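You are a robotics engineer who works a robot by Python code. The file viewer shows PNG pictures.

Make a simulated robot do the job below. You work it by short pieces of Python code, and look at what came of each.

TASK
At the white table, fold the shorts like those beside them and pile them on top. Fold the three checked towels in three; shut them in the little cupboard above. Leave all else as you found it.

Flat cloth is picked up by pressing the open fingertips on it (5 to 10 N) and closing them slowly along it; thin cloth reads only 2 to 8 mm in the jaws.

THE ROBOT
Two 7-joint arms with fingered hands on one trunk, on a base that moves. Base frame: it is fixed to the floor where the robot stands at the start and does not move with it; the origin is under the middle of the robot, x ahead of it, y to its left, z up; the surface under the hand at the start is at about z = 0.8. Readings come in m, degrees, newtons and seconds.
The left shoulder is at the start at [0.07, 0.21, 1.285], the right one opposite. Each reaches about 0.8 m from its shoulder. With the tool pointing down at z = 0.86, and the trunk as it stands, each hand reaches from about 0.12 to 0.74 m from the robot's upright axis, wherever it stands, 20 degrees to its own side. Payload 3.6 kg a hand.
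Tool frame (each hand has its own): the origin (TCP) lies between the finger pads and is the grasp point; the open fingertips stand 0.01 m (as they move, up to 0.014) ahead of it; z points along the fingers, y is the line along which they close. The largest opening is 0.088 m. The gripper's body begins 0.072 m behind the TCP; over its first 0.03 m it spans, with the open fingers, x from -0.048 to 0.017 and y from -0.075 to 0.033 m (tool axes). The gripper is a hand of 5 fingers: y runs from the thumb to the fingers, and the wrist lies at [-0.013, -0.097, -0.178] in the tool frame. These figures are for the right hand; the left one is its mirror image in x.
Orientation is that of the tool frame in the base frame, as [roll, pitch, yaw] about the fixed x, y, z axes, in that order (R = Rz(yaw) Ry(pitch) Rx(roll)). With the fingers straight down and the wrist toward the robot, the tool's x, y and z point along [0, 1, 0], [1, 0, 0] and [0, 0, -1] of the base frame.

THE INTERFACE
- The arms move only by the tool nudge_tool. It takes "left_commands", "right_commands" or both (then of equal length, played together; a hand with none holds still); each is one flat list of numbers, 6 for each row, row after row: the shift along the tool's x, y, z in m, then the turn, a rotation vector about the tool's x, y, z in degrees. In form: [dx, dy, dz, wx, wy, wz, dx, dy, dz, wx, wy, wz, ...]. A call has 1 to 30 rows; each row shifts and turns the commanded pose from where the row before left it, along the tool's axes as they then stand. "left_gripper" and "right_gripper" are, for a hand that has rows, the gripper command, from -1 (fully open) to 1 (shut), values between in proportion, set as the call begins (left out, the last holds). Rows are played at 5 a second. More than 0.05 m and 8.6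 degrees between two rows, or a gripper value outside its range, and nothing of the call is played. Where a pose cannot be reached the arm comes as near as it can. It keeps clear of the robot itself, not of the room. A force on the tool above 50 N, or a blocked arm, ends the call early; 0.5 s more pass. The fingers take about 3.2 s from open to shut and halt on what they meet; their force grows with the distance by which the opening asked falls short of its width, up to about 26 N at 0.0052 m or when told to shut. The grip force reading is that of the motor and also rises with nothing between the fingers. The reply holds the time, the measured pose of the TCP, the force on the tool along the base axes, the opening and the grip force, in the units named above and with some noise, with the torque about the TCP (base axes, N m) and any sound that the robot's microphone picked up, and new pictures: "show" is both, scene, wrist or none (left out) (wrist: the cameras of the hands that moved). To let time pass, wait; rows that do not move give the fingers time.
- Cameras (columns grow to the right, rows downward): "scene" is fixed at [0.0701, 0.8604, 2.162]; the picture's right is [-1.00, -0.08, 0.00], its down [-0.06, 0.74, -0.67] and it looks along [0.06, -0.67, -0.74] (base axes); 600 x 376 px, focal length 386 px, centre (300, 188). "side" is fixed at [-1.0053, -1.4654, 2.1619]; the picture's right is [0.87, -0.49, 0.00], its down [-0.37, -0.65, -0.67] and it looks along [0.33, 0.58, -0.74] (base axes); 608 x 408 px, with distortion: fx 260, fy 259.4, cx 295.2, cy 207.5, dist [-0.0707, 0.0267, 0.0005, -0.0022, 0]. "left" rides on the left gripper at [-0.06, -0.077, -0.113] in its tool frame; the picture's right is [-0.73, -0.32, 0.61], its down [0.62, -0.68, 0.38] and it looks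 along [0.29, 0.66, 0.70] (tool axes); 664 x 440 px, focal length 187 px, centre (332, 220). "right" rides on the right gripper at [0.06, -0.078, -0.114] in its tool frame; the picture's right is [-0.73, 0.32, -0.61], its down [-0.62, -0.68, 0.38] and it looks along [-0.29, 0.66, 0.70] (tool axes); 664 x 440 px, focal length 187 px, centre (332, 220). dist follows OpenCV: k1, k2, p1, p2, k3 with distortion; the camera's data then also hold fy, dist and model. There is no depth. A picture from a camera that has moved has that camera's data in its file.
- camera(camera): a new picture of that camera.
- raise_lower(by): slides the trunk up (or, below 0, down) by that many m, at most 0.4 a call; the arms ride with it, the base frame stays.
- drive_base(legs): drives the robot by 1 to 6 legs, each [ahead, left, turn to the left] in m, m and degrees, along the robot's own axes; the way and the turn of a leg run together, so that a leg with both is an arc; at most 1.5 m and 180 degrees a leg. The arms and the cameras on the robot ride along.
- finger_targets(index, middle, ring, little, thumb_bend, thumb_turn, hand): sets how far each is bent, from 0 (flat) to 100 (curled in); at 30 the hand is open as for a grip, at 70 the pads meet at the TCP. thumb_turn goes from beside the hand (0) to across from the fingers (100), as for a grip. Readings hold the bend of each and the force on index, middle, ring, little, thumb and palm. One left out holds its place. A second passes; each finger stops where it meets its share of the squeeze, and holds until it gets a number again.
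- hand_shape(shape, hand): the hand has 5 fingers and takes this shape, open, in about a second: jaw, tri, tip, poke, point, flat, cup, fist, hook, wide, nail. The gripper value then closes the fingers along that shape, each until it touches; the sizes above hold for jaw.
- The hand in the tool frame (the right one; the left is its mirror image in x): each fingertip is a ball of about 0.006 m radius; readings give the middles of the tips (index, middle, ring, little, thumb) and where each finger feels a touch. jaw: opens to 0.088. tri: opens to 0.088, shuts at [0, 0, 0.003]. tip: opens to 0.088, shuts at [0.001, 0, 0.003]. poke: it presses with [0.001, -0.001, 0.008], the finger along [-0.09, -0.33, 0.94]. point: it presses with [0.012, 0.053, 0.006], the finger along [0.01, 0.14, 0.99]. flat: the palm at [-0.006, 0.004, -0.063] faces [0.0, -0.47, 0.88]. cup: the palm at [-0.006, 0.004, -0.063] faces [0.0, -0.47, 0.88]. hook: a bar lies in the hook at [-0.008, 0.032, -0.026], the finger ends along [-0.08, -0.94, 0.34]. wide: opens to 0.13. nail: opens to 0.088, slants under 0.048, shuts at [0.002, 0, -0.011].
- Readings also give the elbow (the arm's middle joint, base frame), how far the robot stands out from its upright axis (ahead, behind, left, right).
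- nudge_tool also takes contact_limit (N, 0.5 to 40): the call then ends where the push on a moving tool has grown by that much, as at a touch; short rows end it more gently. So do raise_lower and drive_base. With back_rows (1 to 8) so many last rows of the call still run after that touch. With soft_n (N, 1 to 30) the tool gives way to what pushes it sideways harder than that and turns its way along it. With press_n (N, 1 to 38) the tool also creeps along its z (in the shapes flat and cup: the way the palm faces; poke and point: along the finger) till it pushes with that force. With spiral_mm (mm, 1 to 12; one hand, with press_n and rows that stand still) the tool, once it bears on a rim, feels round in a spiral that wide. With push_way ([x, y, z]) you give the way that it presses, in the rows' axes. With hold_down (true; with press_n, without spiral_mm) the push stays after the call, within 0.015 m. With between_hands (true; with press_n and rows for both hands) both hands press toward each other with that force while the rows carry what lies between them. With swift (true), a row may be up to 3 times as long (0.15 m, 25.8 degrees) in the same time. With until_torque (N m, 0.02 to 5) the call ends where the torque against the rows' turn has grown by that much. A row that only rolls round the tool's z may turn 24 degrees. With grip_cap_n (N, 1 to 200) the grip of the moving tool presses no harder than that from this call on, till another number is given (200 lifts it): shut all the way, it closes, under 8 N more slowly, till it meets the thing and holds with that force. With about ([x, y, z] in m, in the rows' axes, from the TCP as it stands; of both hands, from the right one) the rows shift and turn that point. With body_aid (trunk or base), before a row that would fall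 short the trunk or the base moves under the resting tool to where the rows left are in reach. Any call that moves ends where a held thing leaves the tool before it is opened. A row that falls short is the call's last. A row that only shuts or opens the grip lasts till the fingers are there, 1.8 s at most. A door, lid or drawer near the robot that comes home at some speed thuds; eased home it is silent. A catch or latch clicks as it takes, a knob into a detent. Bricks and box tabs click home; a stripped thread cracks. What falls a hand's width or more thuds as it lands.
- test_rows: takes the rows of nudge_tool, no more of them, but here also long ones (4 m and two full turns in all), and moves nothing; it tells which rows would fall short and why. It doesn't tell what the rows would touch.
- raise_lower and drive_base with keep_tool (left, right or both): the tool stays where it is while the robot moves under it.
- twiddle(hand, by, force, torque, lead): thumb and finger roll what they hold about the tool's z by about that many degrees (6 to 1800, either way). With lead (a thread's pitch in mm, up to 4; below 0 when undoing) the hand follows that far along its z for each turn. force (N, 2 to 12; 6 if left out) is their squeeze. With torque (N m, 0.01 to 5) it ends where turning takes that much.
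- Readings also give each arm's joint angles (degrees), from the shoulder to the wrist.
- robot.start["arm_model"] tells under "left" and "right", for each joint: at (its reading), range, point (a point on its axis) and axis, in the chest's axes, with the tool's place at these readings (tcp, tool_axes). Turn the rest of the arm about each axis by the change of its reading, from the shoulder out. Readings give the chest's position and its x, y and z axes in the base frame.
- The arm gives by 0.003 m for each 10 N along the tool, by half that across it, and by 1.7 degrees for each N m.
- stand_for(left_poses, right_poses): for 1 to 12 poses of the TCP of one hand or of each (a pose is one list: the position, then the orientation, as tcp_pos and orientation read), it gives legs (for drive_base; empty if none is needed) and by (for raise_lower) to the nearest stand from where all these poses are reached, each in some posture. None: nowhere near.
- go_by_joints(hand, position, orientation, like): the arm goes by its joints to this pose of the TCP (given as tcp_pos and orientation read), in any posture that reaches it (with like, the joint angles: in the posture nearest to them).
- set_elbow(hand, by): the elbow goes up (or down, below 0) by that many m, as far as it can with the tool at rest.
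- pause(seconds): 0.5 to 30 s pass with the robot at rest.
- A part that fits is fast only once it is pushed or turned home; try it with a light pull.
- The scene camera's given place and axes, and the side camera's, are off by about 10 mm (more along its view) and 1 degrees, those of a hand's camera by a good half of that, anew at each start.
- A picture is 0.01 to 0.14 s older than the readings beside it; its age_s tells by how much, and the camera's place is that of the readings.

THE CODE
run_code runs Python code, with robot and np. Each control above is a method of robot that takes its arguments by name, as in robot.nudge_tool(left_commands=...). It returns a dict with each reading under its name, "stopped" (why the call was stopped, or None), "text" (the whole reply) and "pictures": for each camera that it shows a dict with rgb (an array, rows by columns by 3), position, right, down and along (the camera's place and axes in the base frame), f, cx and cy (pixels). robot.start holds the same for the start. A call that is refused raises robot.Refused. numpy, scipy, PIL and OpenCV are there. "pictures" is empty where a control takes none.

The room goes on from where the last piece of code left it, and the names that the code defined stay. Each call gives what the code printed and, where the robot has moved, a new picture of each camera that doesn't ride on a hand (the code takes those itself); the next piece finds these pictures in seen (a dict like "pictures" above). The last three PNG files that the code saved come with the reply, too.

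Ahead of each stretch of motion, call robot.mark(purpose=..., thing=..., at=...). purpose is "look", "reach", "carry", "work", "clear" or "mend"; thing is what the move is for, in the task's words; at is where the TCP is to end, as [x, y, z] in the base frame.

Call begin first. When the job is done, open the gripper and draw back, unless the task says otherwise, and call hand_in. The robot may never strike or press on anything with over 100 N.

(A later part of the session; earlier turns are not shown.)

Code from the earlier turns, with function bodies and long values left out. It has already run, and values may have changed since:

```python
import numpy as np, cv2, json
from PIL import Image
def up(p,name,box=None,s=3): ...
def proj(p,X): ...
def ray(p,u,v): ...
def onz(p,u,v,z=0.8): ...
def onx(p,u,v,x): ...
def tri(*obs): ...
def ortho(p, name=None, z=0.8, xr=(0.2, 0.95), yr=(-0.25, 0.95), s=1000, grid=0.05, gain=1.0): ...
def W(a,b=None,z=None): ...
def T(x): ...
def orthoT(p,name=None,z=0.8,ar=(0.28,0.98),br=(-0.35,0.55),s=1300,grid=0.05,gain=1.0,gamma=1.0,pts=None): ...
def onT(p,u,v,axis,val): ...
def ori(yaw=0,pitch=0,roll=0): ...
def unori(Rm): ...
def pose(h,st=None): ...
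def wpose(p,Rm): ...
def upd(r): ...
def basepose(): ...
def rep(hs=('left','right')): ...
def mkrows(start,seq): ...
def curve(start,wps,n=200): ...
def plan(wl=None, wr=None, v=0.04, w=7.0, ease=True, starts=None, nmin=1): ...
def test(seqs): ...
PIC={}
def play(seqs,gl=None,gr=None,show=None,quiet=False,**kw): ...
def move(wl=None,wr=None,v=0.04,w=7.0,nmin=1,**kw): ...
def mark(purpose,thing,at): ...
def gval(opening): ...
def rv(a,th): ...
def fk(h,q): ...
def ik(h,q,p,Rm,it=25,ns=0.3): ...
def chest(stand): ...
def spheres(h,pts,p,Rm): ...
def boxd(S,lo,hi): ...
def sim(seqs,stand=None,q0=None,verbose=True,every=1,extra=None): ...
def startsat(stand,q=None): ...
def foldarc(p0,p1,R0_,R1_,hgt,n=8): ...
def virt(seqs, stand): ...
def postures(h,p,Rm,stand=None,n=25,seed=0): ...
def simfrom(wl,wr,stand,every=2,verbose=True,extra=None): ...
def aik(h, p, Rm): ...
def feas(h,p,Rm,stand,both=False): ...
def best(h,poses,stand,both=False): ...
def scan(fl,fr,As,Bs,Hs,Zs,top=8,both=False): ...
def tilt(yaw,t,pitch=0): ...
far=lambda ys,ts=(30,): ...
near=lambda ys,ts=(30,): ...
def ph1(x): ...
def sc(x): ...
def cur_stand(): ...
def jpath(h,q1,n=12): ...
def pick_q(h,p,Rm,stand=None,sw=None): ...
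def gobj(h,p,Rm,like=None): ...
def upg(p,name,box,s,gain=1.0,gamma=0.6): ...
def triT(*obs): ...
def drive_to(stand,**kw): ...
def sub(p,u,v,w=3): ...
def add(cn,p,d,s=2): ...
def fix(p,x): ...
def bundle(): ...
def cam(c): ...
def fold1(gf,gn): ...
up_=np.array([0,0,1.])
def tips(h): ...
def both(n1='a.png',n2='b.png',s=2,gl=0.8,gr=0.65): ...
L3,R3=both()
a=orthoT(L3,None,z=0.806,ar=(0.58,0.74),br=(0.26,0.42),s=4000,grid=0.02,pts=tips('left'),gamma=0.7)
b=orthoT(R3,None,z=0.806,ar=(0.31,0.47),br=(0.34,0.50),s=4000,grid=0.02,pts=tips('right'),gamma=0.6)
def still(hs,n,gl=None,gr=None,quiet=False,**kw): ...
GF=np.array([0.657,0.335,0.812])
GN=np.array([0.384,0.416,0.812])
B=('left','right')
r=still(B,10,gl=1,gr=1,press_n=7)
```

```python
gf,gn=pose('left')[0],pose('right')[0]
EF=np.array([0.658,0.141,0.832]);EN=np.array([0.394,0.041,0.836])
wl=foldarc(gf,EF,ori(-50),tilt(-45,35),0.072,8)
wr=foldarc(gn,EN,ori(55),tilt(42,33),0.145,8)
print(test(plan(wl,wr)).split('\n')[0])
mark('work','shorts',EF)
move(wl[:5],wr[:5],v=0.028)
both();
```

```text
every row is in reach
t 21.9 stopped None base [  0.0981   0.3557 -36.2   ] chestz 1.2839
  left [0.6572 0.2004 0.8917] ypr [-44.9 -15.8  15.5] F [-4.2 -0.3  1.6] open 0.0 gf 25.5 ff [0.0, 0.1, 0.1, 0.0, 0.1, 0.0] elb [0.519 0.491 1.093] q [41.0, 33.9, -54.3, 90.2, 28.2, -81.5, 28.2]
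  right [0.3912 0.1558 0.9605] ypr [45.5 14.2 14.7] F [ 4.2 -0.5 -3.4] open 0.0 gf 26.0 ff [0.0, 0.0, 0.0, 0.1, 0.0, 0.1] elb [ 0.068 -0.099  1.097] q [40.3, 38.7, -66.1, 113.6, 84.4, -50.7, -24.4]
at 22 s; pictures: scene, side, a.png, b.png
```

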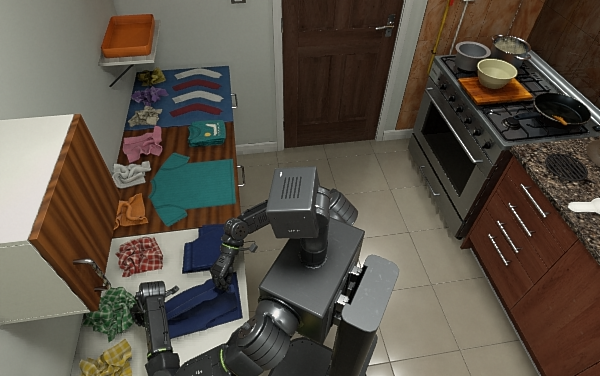

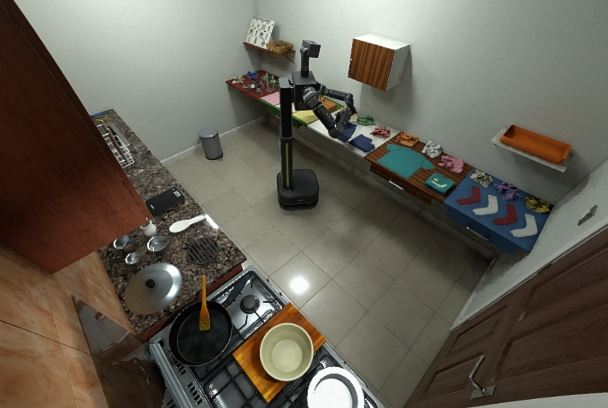

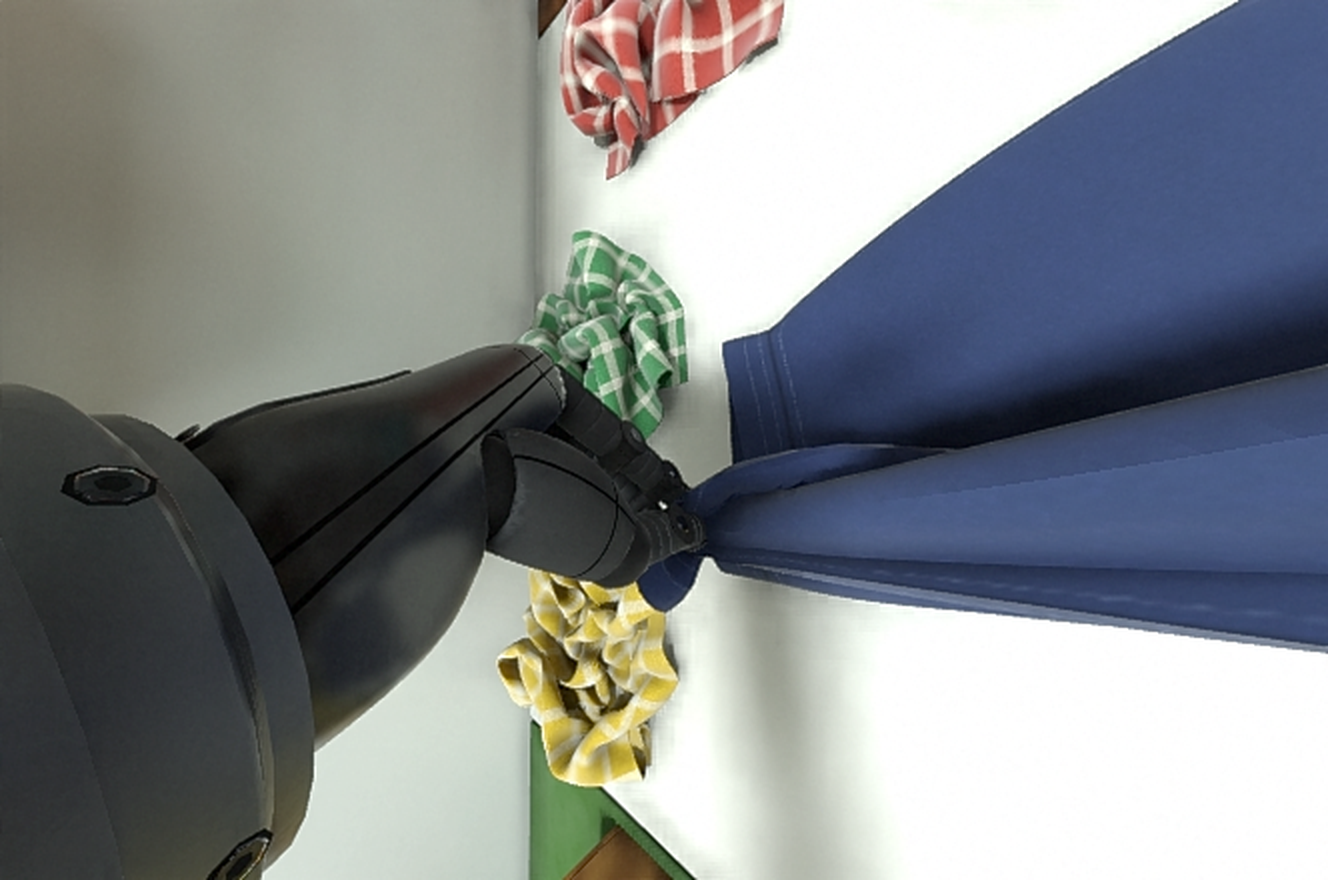

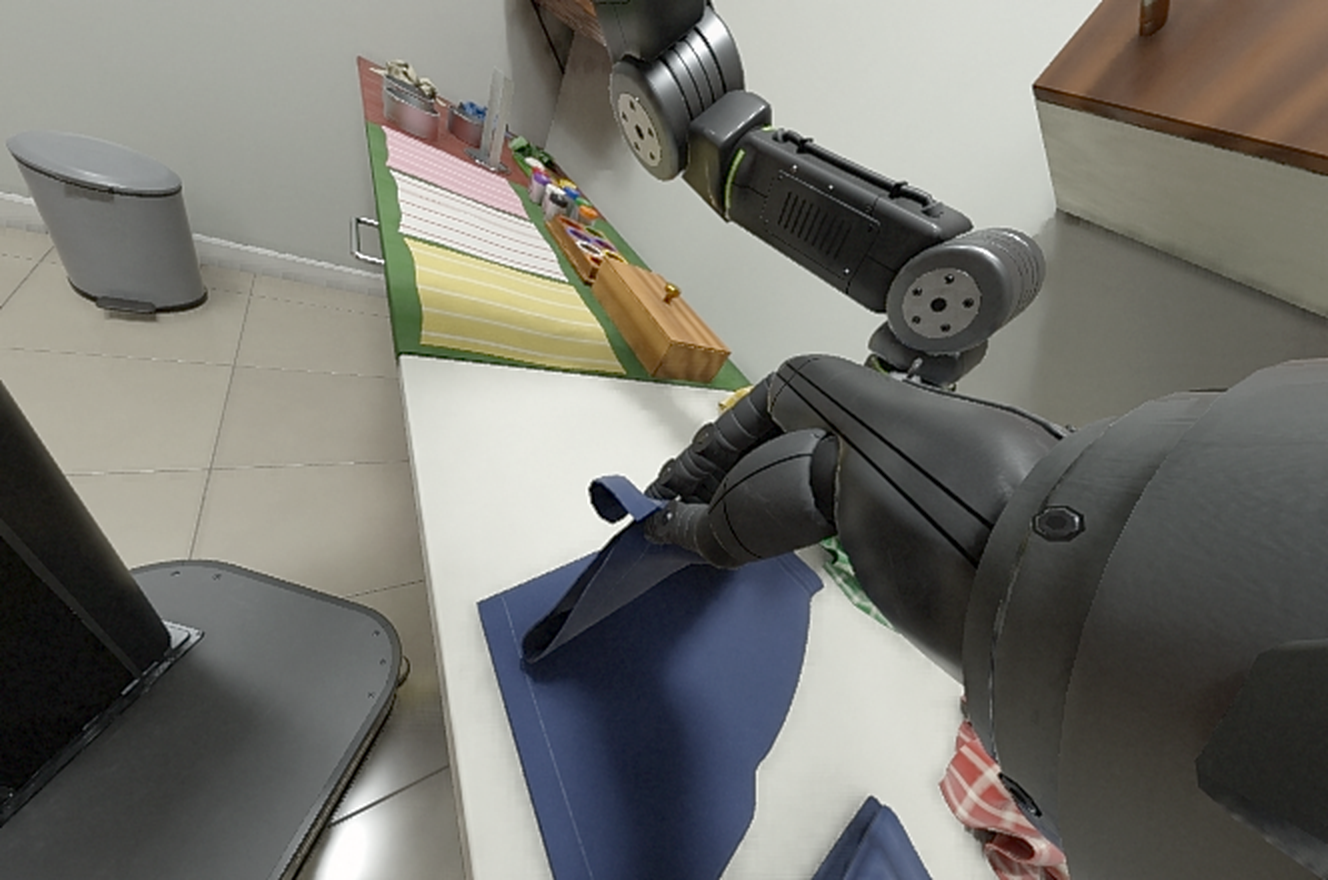

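```python
Sx=cam('scene');Dx=cam('side')
upg(Sx,'a.png',(130,240,270,376),8,1.6,0.6)
upg(PIC['right'],'b.png',(220,220,420,440),5,1.8,0.6)
orthoT(PIC['right'],'c.png',z=0.805,gamma=0.6,ar=(0.3,0.8),br=(-0.1,0.5),s=1600);
for z in (0.81,0.83,0.85,0.87): print(z,onT(PIC['right'],530/2,660/2,2,z))
print(T(PIC['right']['position']))
```

```text
0.81 [0.3744 0.1555 0.81  ]
0.83 [0.368 0.151 0.83 ]
0.85 [0.3615 0.1465 0.85  ]
0.87 [0.3551 0.142  0.87  ]
[0.2922 0.0982 1.0652]
at 22 s; pictures: a.png, b.png, c.png
```

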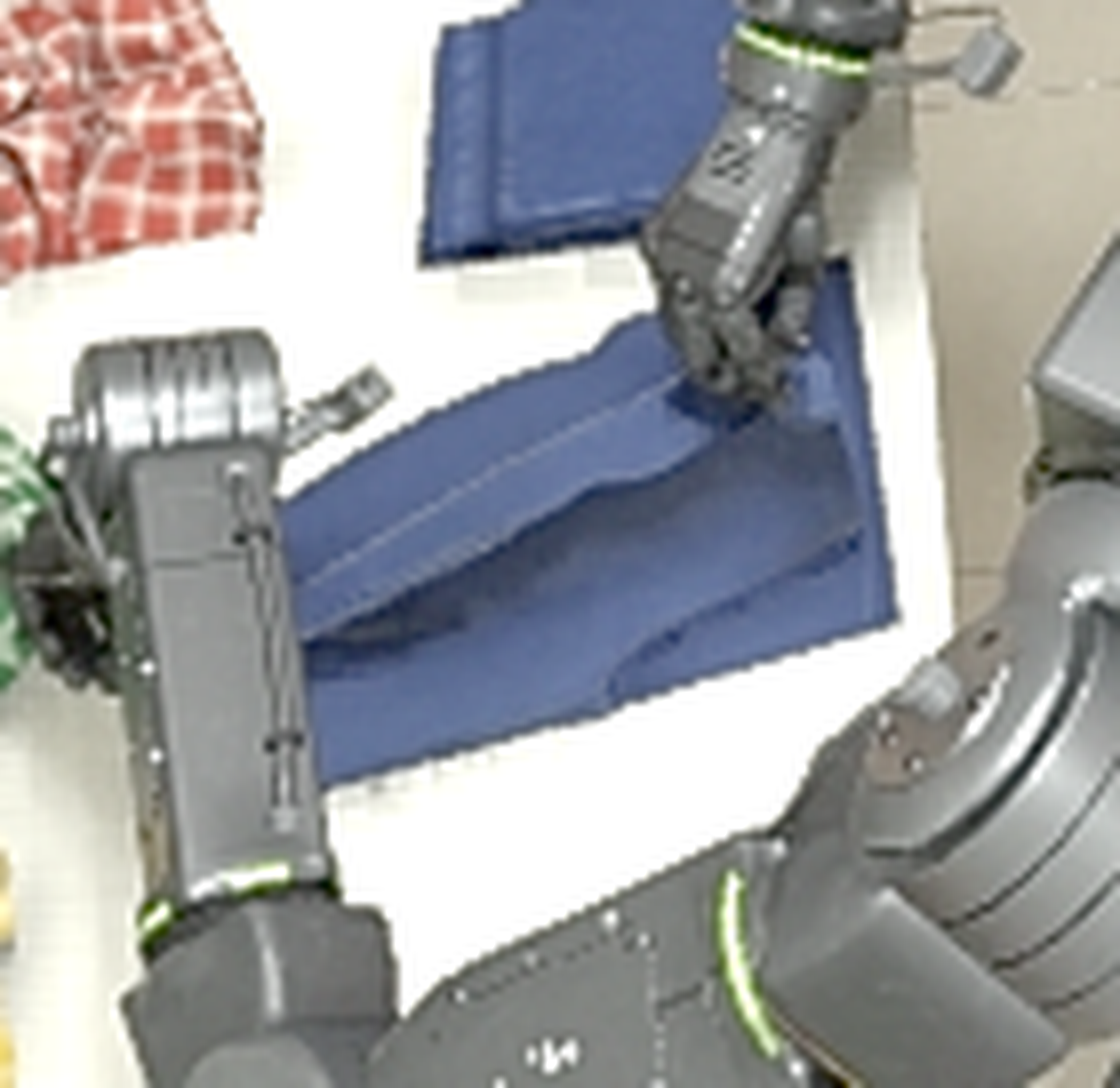

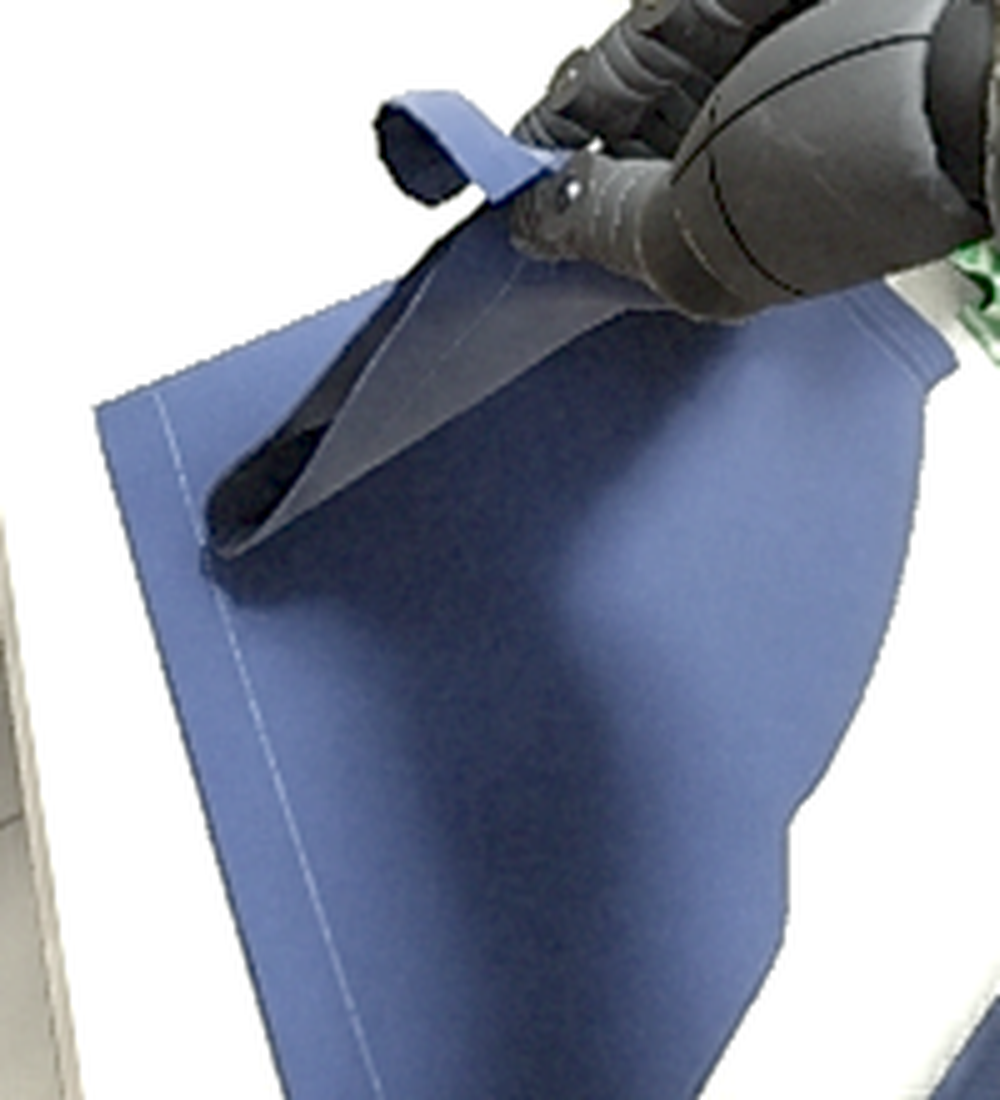

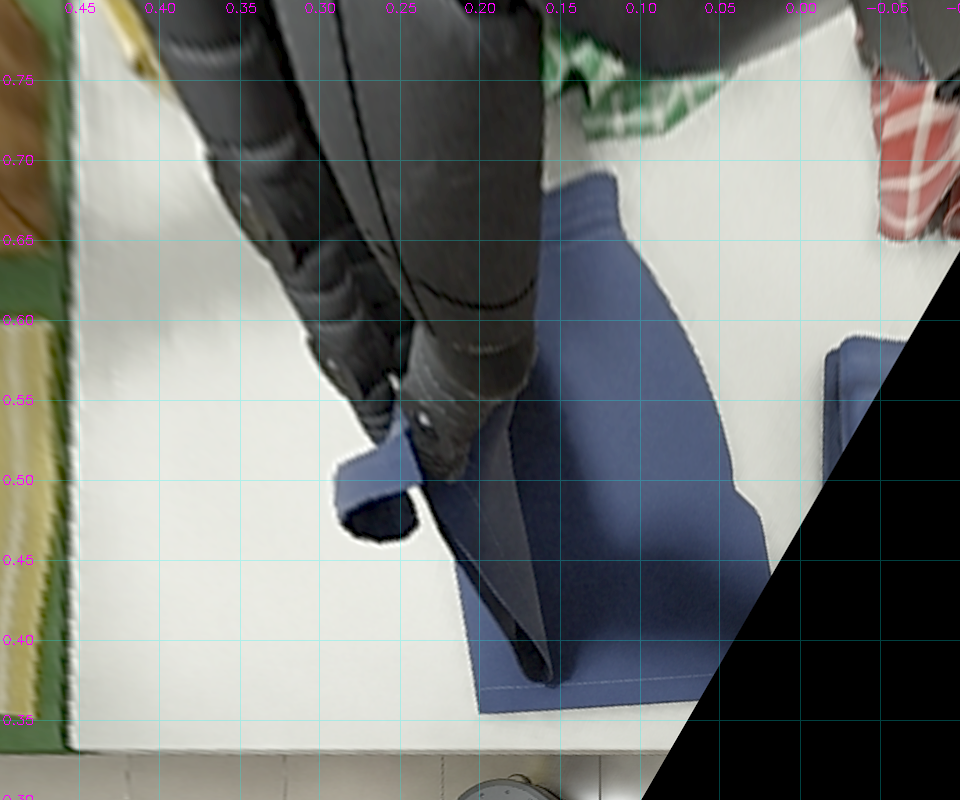

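```python
Rl,Rr=pose('left')[1],pose('right')[1]
wl=[([0.655,0.207,0.889],Rl),([0.655,0.200,0.882],Rl),([0.654,0.172,0.862],wl[5][1]),([0.653,0.143,0.834],tilt(-45,30))]
wr=[([0.394,0.192,0.958],Rr),([0.395,0.178,0.930],wr[5][1]),([0.397,0.115,0.888],wr[6][1]),([0.399,0.045,0.838],tilt(42,33))]
s=plan(wl,wr,v=0.02); print(test(s).split('\n')[0])
play(s)
both();
upg(cam('scene'),'c.png',(130,240,270,376),8,1.6,0.6)
```

```text
every row is in reach
t 25.7 stopped None base [  0.0981   0.3557 -36.2   ] chestz 1.2851
  left [0.6528 0.1418 0.8336] ypr [-41.  -20.6  22. ] F [-5.  -0.9  2.1] open 0.0 gf 26.1 ff [0.0, 0.0, 0.0, 0.1, 0.0, 0.0] elb [0.516 0.393 1.112] q [53.1, 18.5, -74.5, 62.6, 31.6, -74.8, 34.5]
  right [0.3978 0.0456 0.8376] ypr [37.1 21.8 25.8] F [ 3.2  0.  -2. ] open 0.0 gf 26.2 ff [0.0, 0.0, 0.1, 0.0, 0.1, 0.0] elb [ 0.066 -0.063  1.058] q [30.2, 32.2, -54.5, 71.0, 115.0, -60.8, -70.7]
at 26 s; pictures: scene, side, a.png, b.png, c.png
```

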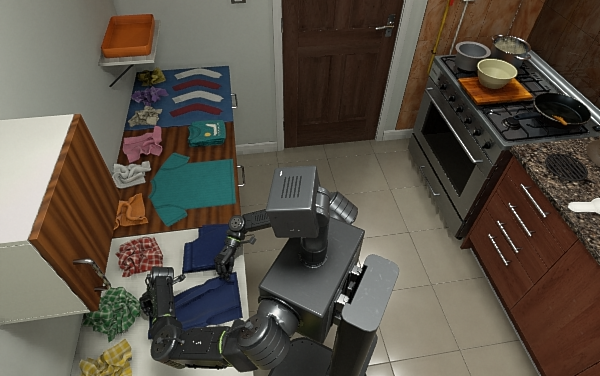

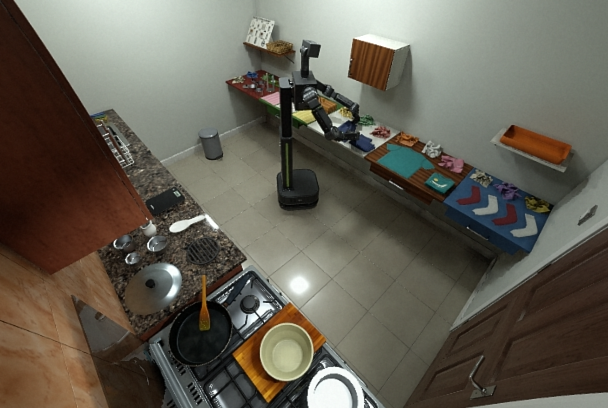

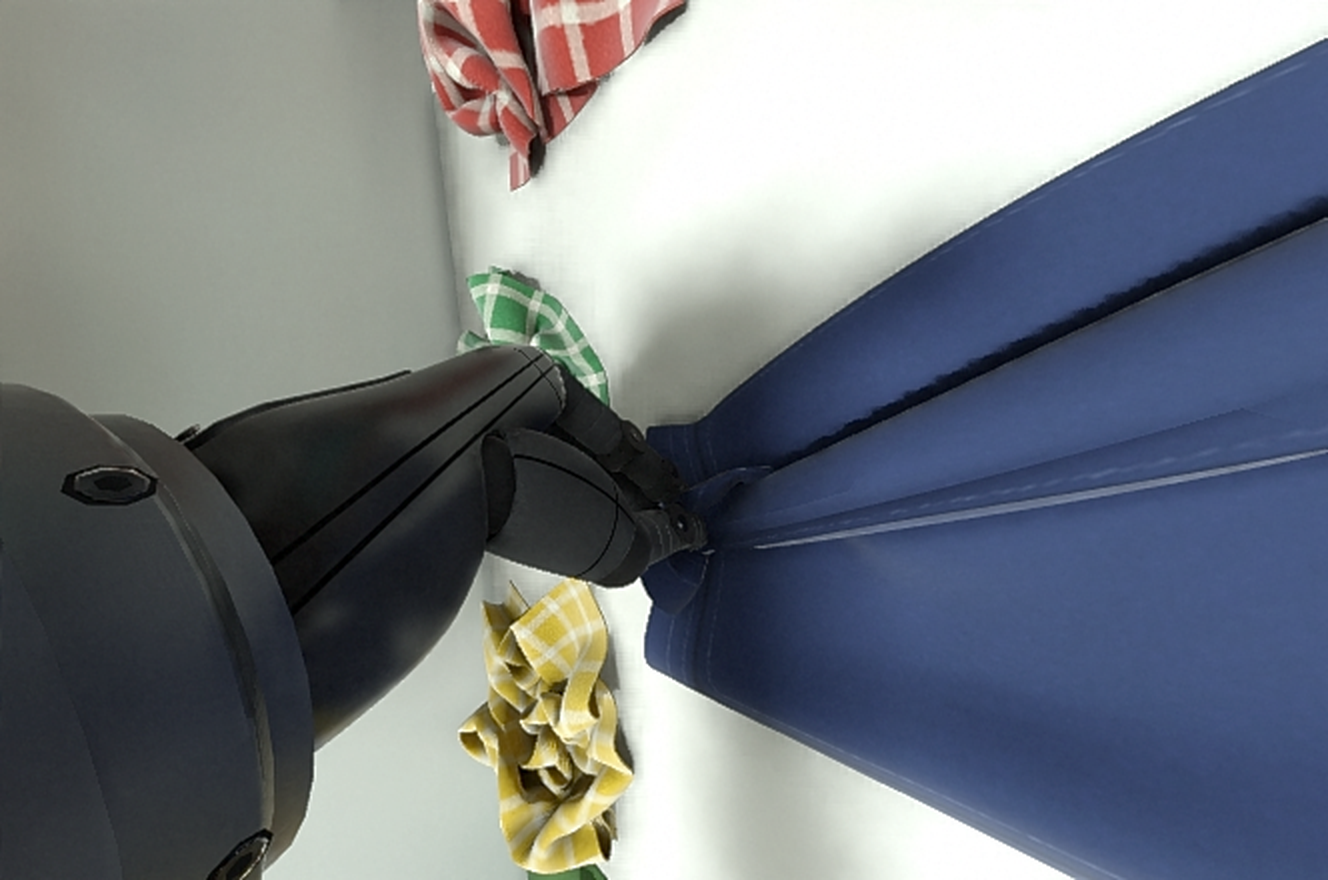

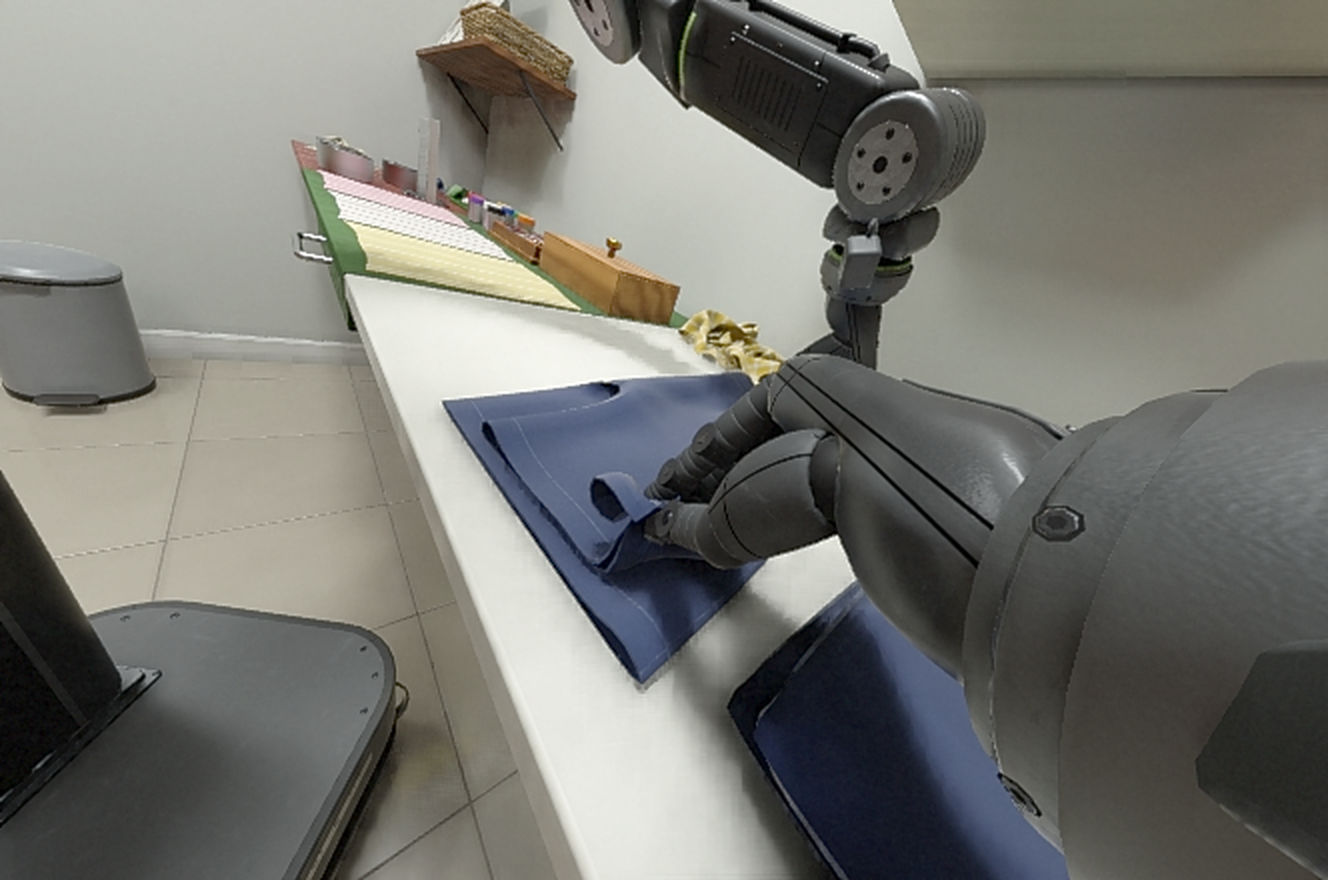

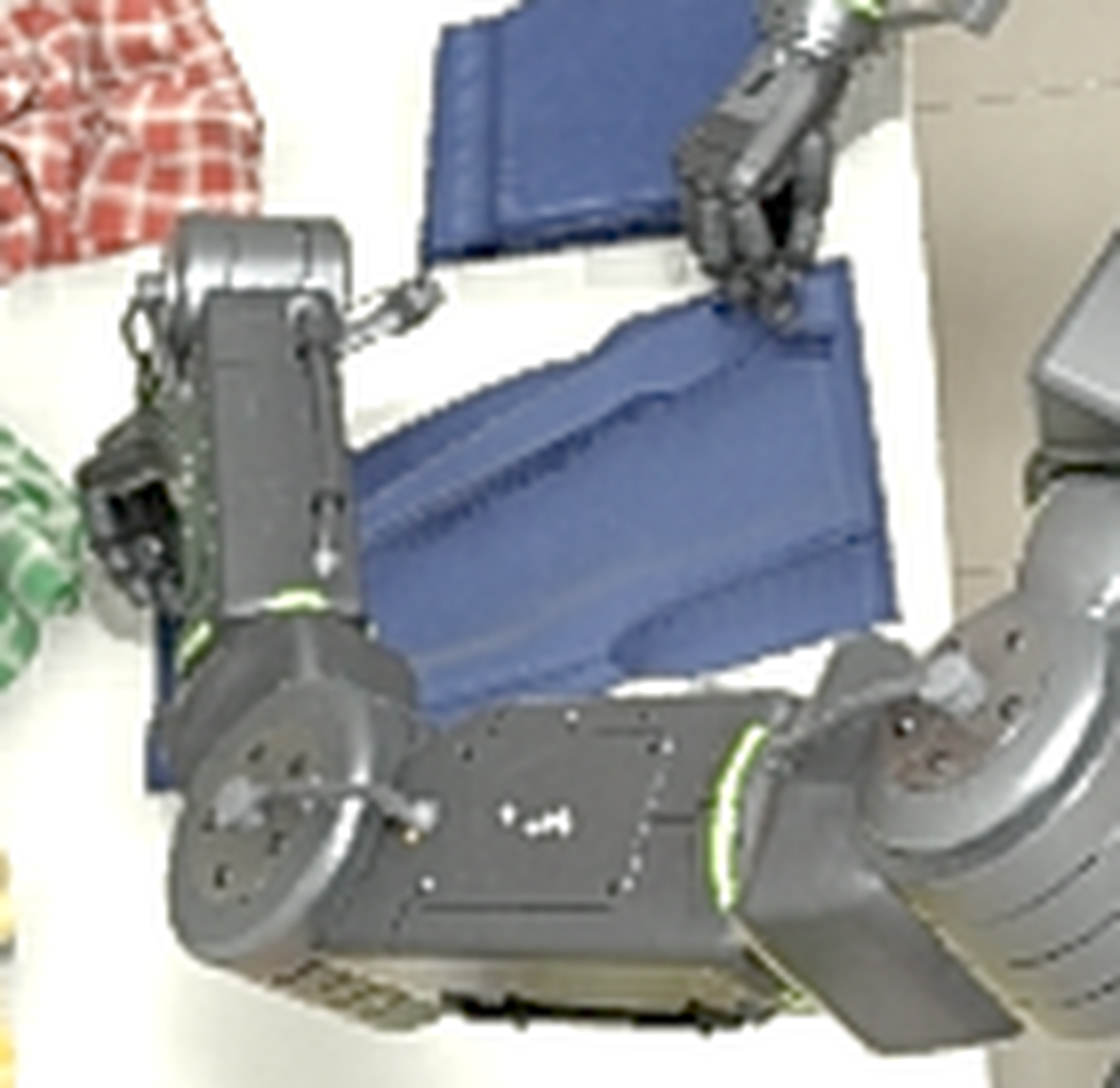

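```python
orthoT(PIC['right'],'a.png',z=0.812,gamma=0.6,ar=(0.3,0.8),br=(-0.1,0.4),s=1600);orthoT(PIC['left'],'b.png',z=0.812,gamma=0.6,ar=(0.3,0.8),br=(-0.1,0.4),s=1600);
for h,p,ys in(('left',[0.65,0.155,0.865],(-90,-70,-45,-20,0)),('right',[0.395,0.06,0.88],(0,20,42,65,90))):
    for y in ys:
        print(h,y,[ (t,round(feas(h,p,tilt(y,t),cur_stand())[0].max())) for t in (30,45,60,75)])
```

```text
left -90 [(30, 29), (45, 16), (60, -99), (75, -99)]
left -70 [(30, 28), (45, 18), (60, -99), (75, -99)]
left -45 [(30, 21), (45, 14), (60, -99), (75, -99)]
left -20 [(30, 13), (45, 5), (60, -99), (75, -99)]
left 0 [(30, 4), (45, -2), (60, -99), (75, -99)]
right 0 [(30, 40), (45, 50), (60, 36), (75, 22)]
right 20 [(30, 48), (45, 35), (60, 24), (75, 10)]
right 42 [(30, 35), (45, 21), (60, 7), (75, -12)]
right 65 [(30, 21), (45, 5), (60, -15), (75, -99)]
right 90 [(30, 6), (45, -12), (60, -99), (75, -99)]
at 26 s; pictures: a.png, b.png
```

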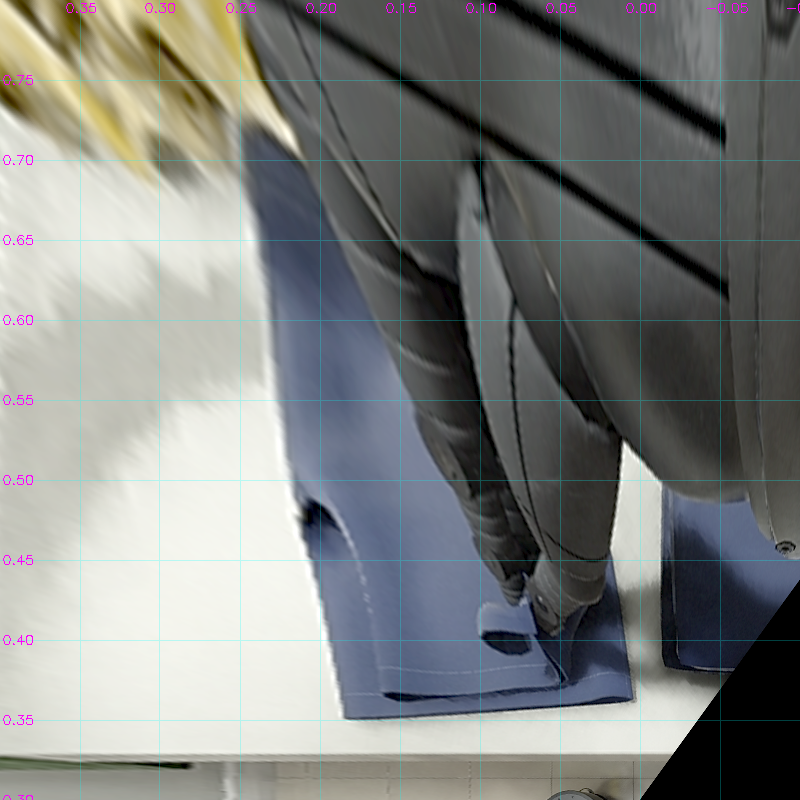

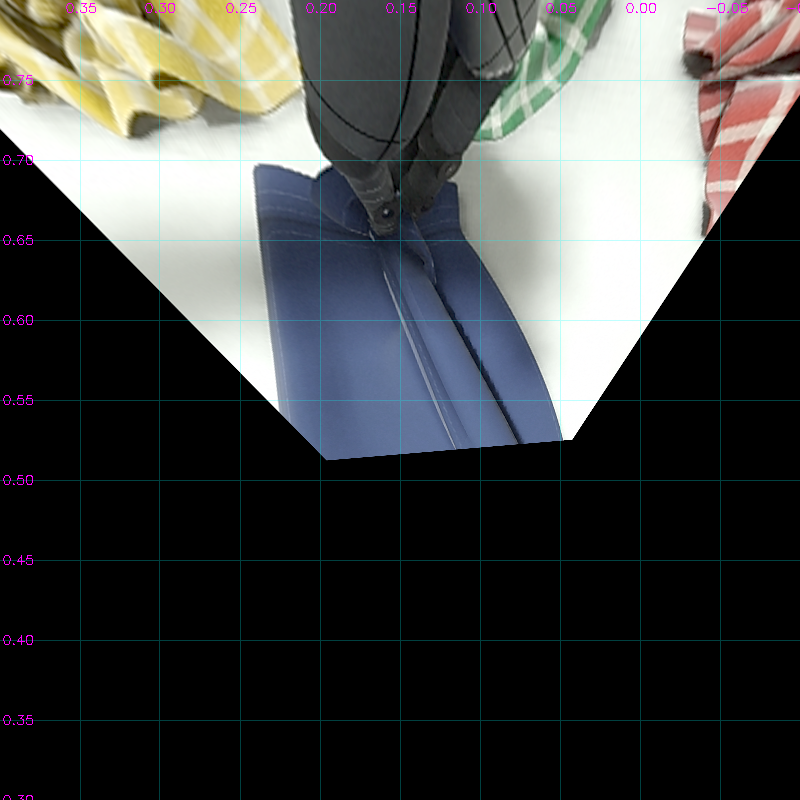

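```python
wl=[([0.648,0.160,0.862],tilt(-45,46))]; wr=[([0.402,0.064,0.888],tilt(32,62))]
s=plan(wl,wr,v=0.02,w=6); print(test(s).split('\n')[0]); sim(s,extra=lambda S:boxd(S,[0.37,-0.24,0.8],[0.58,-0.017,0.842]))
play(s)
both();
```

```text
every row is in reach
 err 0.000 margin 5 arms 0.092 cup 0.100 body 0.155 table 0.062 extra 0.011 | qL [  74.    9. -114.   53.   64.  -76.   39.] qR [ 25.  26. -42.  62. 128. -74. -60.]
t 27.6 stopped None base [  0.0981   0.3557 -36.2   ] chestz 1.2842
  left [0.649  0.1605 0.8621] ypr [-34.7 -30.3  36.4] F [-3.7 -0.2  3.2] open 0.0 gf 26.3 ff [0.1, 0.2, 0.0, 0.0, 0.1, 0.0] elb [0.53  0.346 1.17 ] q [69.2, 13.0, -102.4, 56.5, 53.7, -81.1, 37.0]
  right [0.402  0.0638 0.888 ] ypr [16.4 27.3 57.7] F [ 1.5 -4.  -3.7] open 0.0 gf 26.3 ff [0.0, 0.1, 0.1, 0.1, 0.0, 0.0] elb [ 0.07  -0.045  1.044] q [27.1, 28.3, -48.2, 64.0, 132.6, -70.5, -61.1]
at 28 s; pictures: scene, side, a.png, b.png
```

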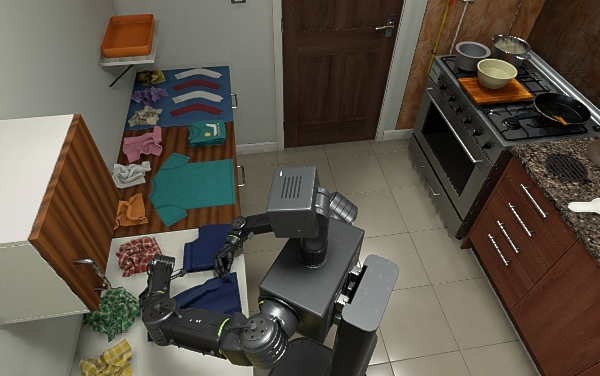

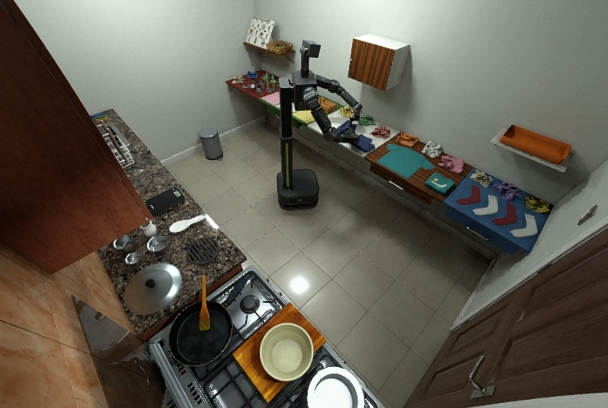

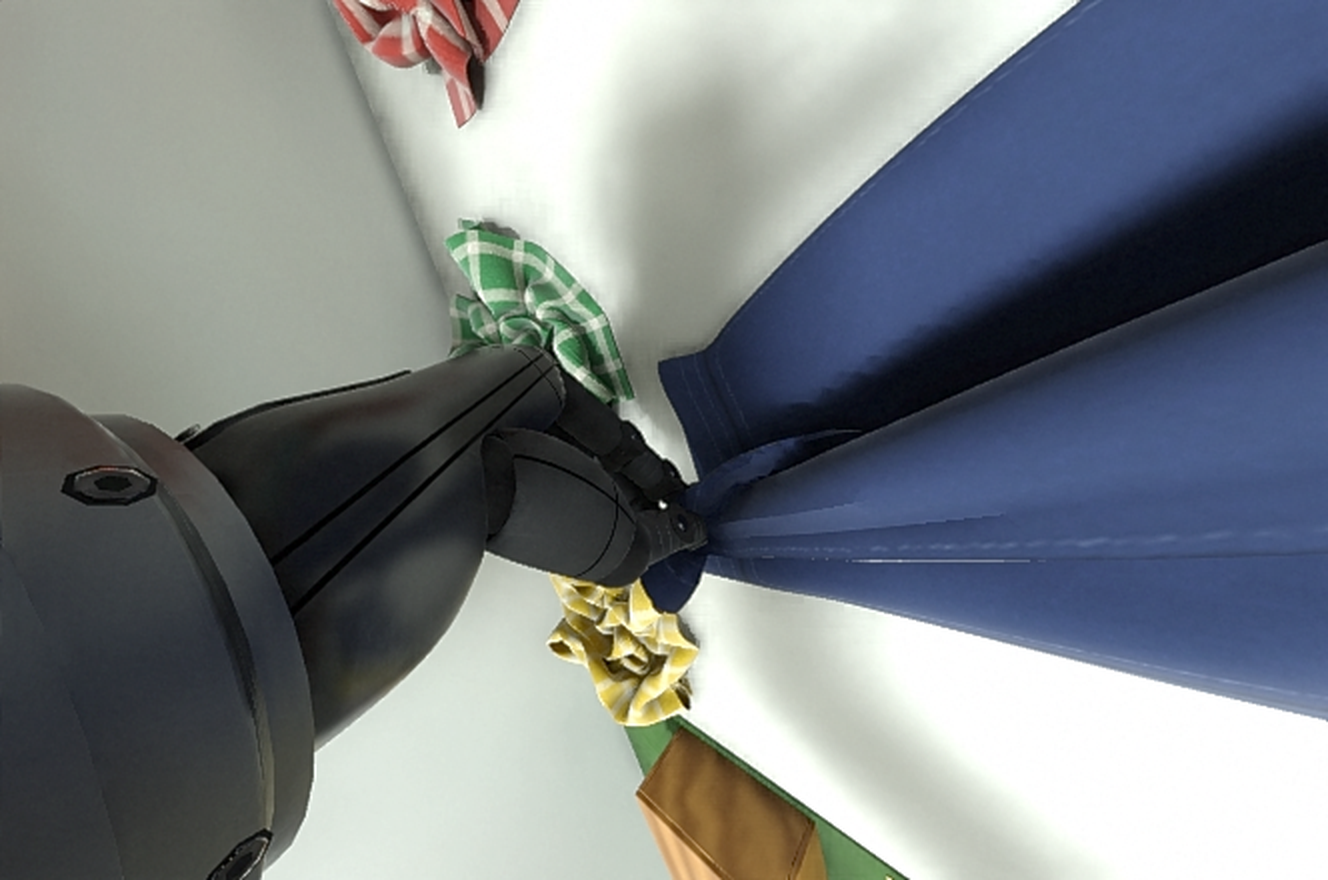

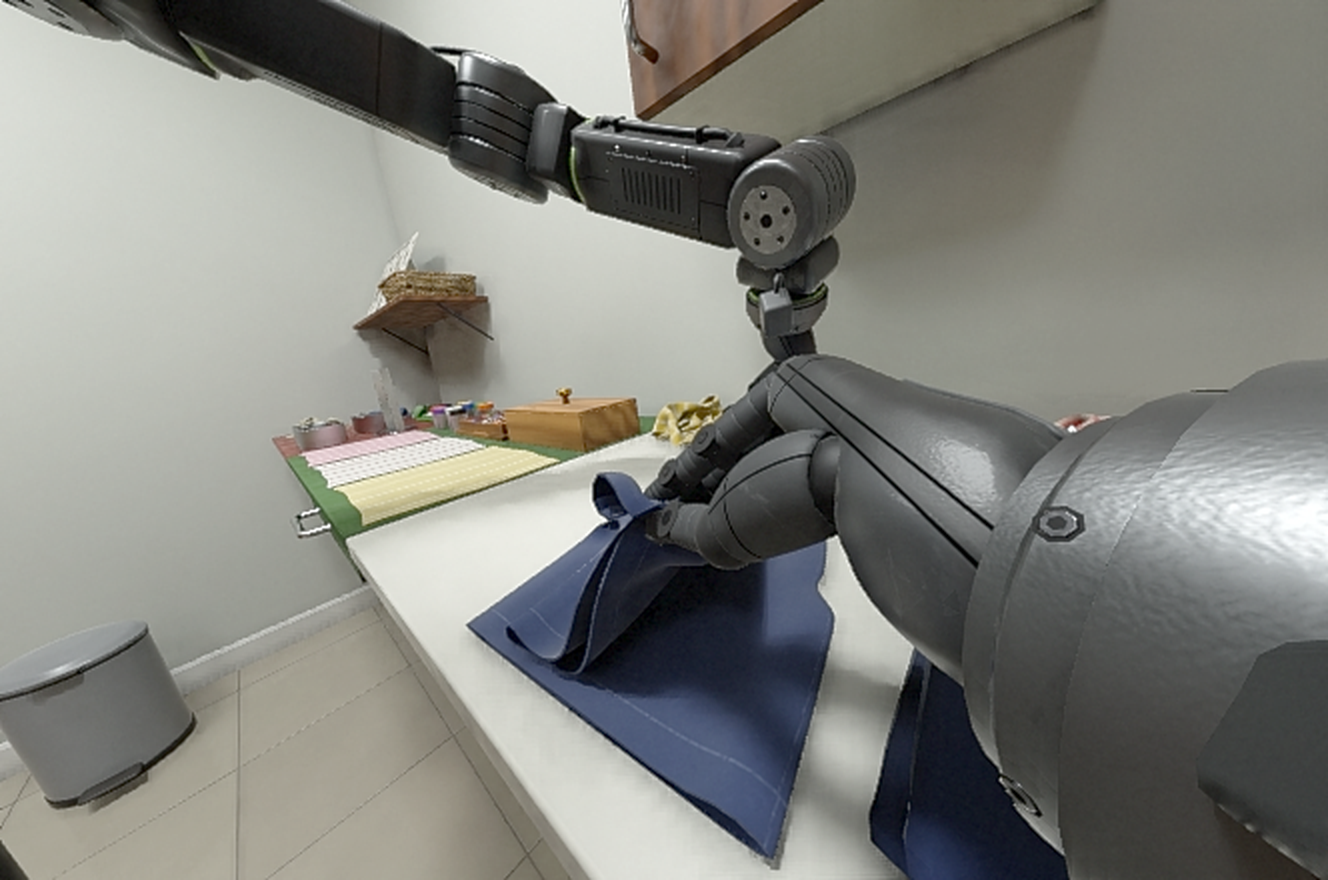

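```python
move([([0.648,0.155,0.860],tilt(-45,45))],[([0.400,0.040,0.884],tilt(32,60))],v=0.015)
mark('clear','shorts',[0.40,0.03,0.9])
still(B,3,gl=gval(0.055),gr=gval(0.055))
both();
upg(cam('scene'),'c.png',(130,240,270,376),8,1.6,0.6)
```

```text
t 29.0 stopped None base [  0.0981   0.3557 -36.2   ] chestz 1.2839
  left [0.6469 0.1539 0.86  ] ypr [-35.2 -30.   35.3] F [-5.2 -1.6  3.2] open 0.0 gf 26.3 ff [0.0, 0.0, 0.0, 0.0, 0.0, 0.0] elb [0.53  0.336 1.183] q [72.5, 11.2, -109.9, 55.4, 60.6, -77.0, 39.1]
  right [0.4008 0.0406 0.8837] ypr [17.  27.5 56.2] F [ 3.2 -1.8 -4.1] open 0.0 gf 25.6 ff [0.0, 0.1, 0.0, 0.0, 0.1, 0.0] elb [ 0.076 -0.05   1.048] q [28.9, 28.3, -47.7, 59.4, 132.7, -73.7, -63.3]
t 31.7 stopped None base [  0.0981   0.3557 -36.2   ] chestz 1.2839
  left [0.6468 0.1551 0.8596] ypr [-35.3 -30.   35.4] F [-1.   1.   3.3] open 0.0539 gf 0.1 ff [0.1, 0.1, 0.0, 0.1, 0.1, 0.1] elb [0.53  0.337 1.183] q [72.5, 11.4, -110.0, 55.8, 60.4, -77.1, 39.3]
  right [0.4017 0.0416 0.8839] ypr [17.1 27.2 55.9] F [-1.  -4.5 -3.7] open 0.0549 gf 0.1 ff [0.0, 0.0, 0.1, 0.0, 0.1, 0.0] elb [ 0.076 -0.05   1.048] q [29.0, 28.4, -47.8, 59.9, 132.3, -73.2, -63.0]
at 32 s; pictures: scene, side, a.png, b.png, c.png
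```

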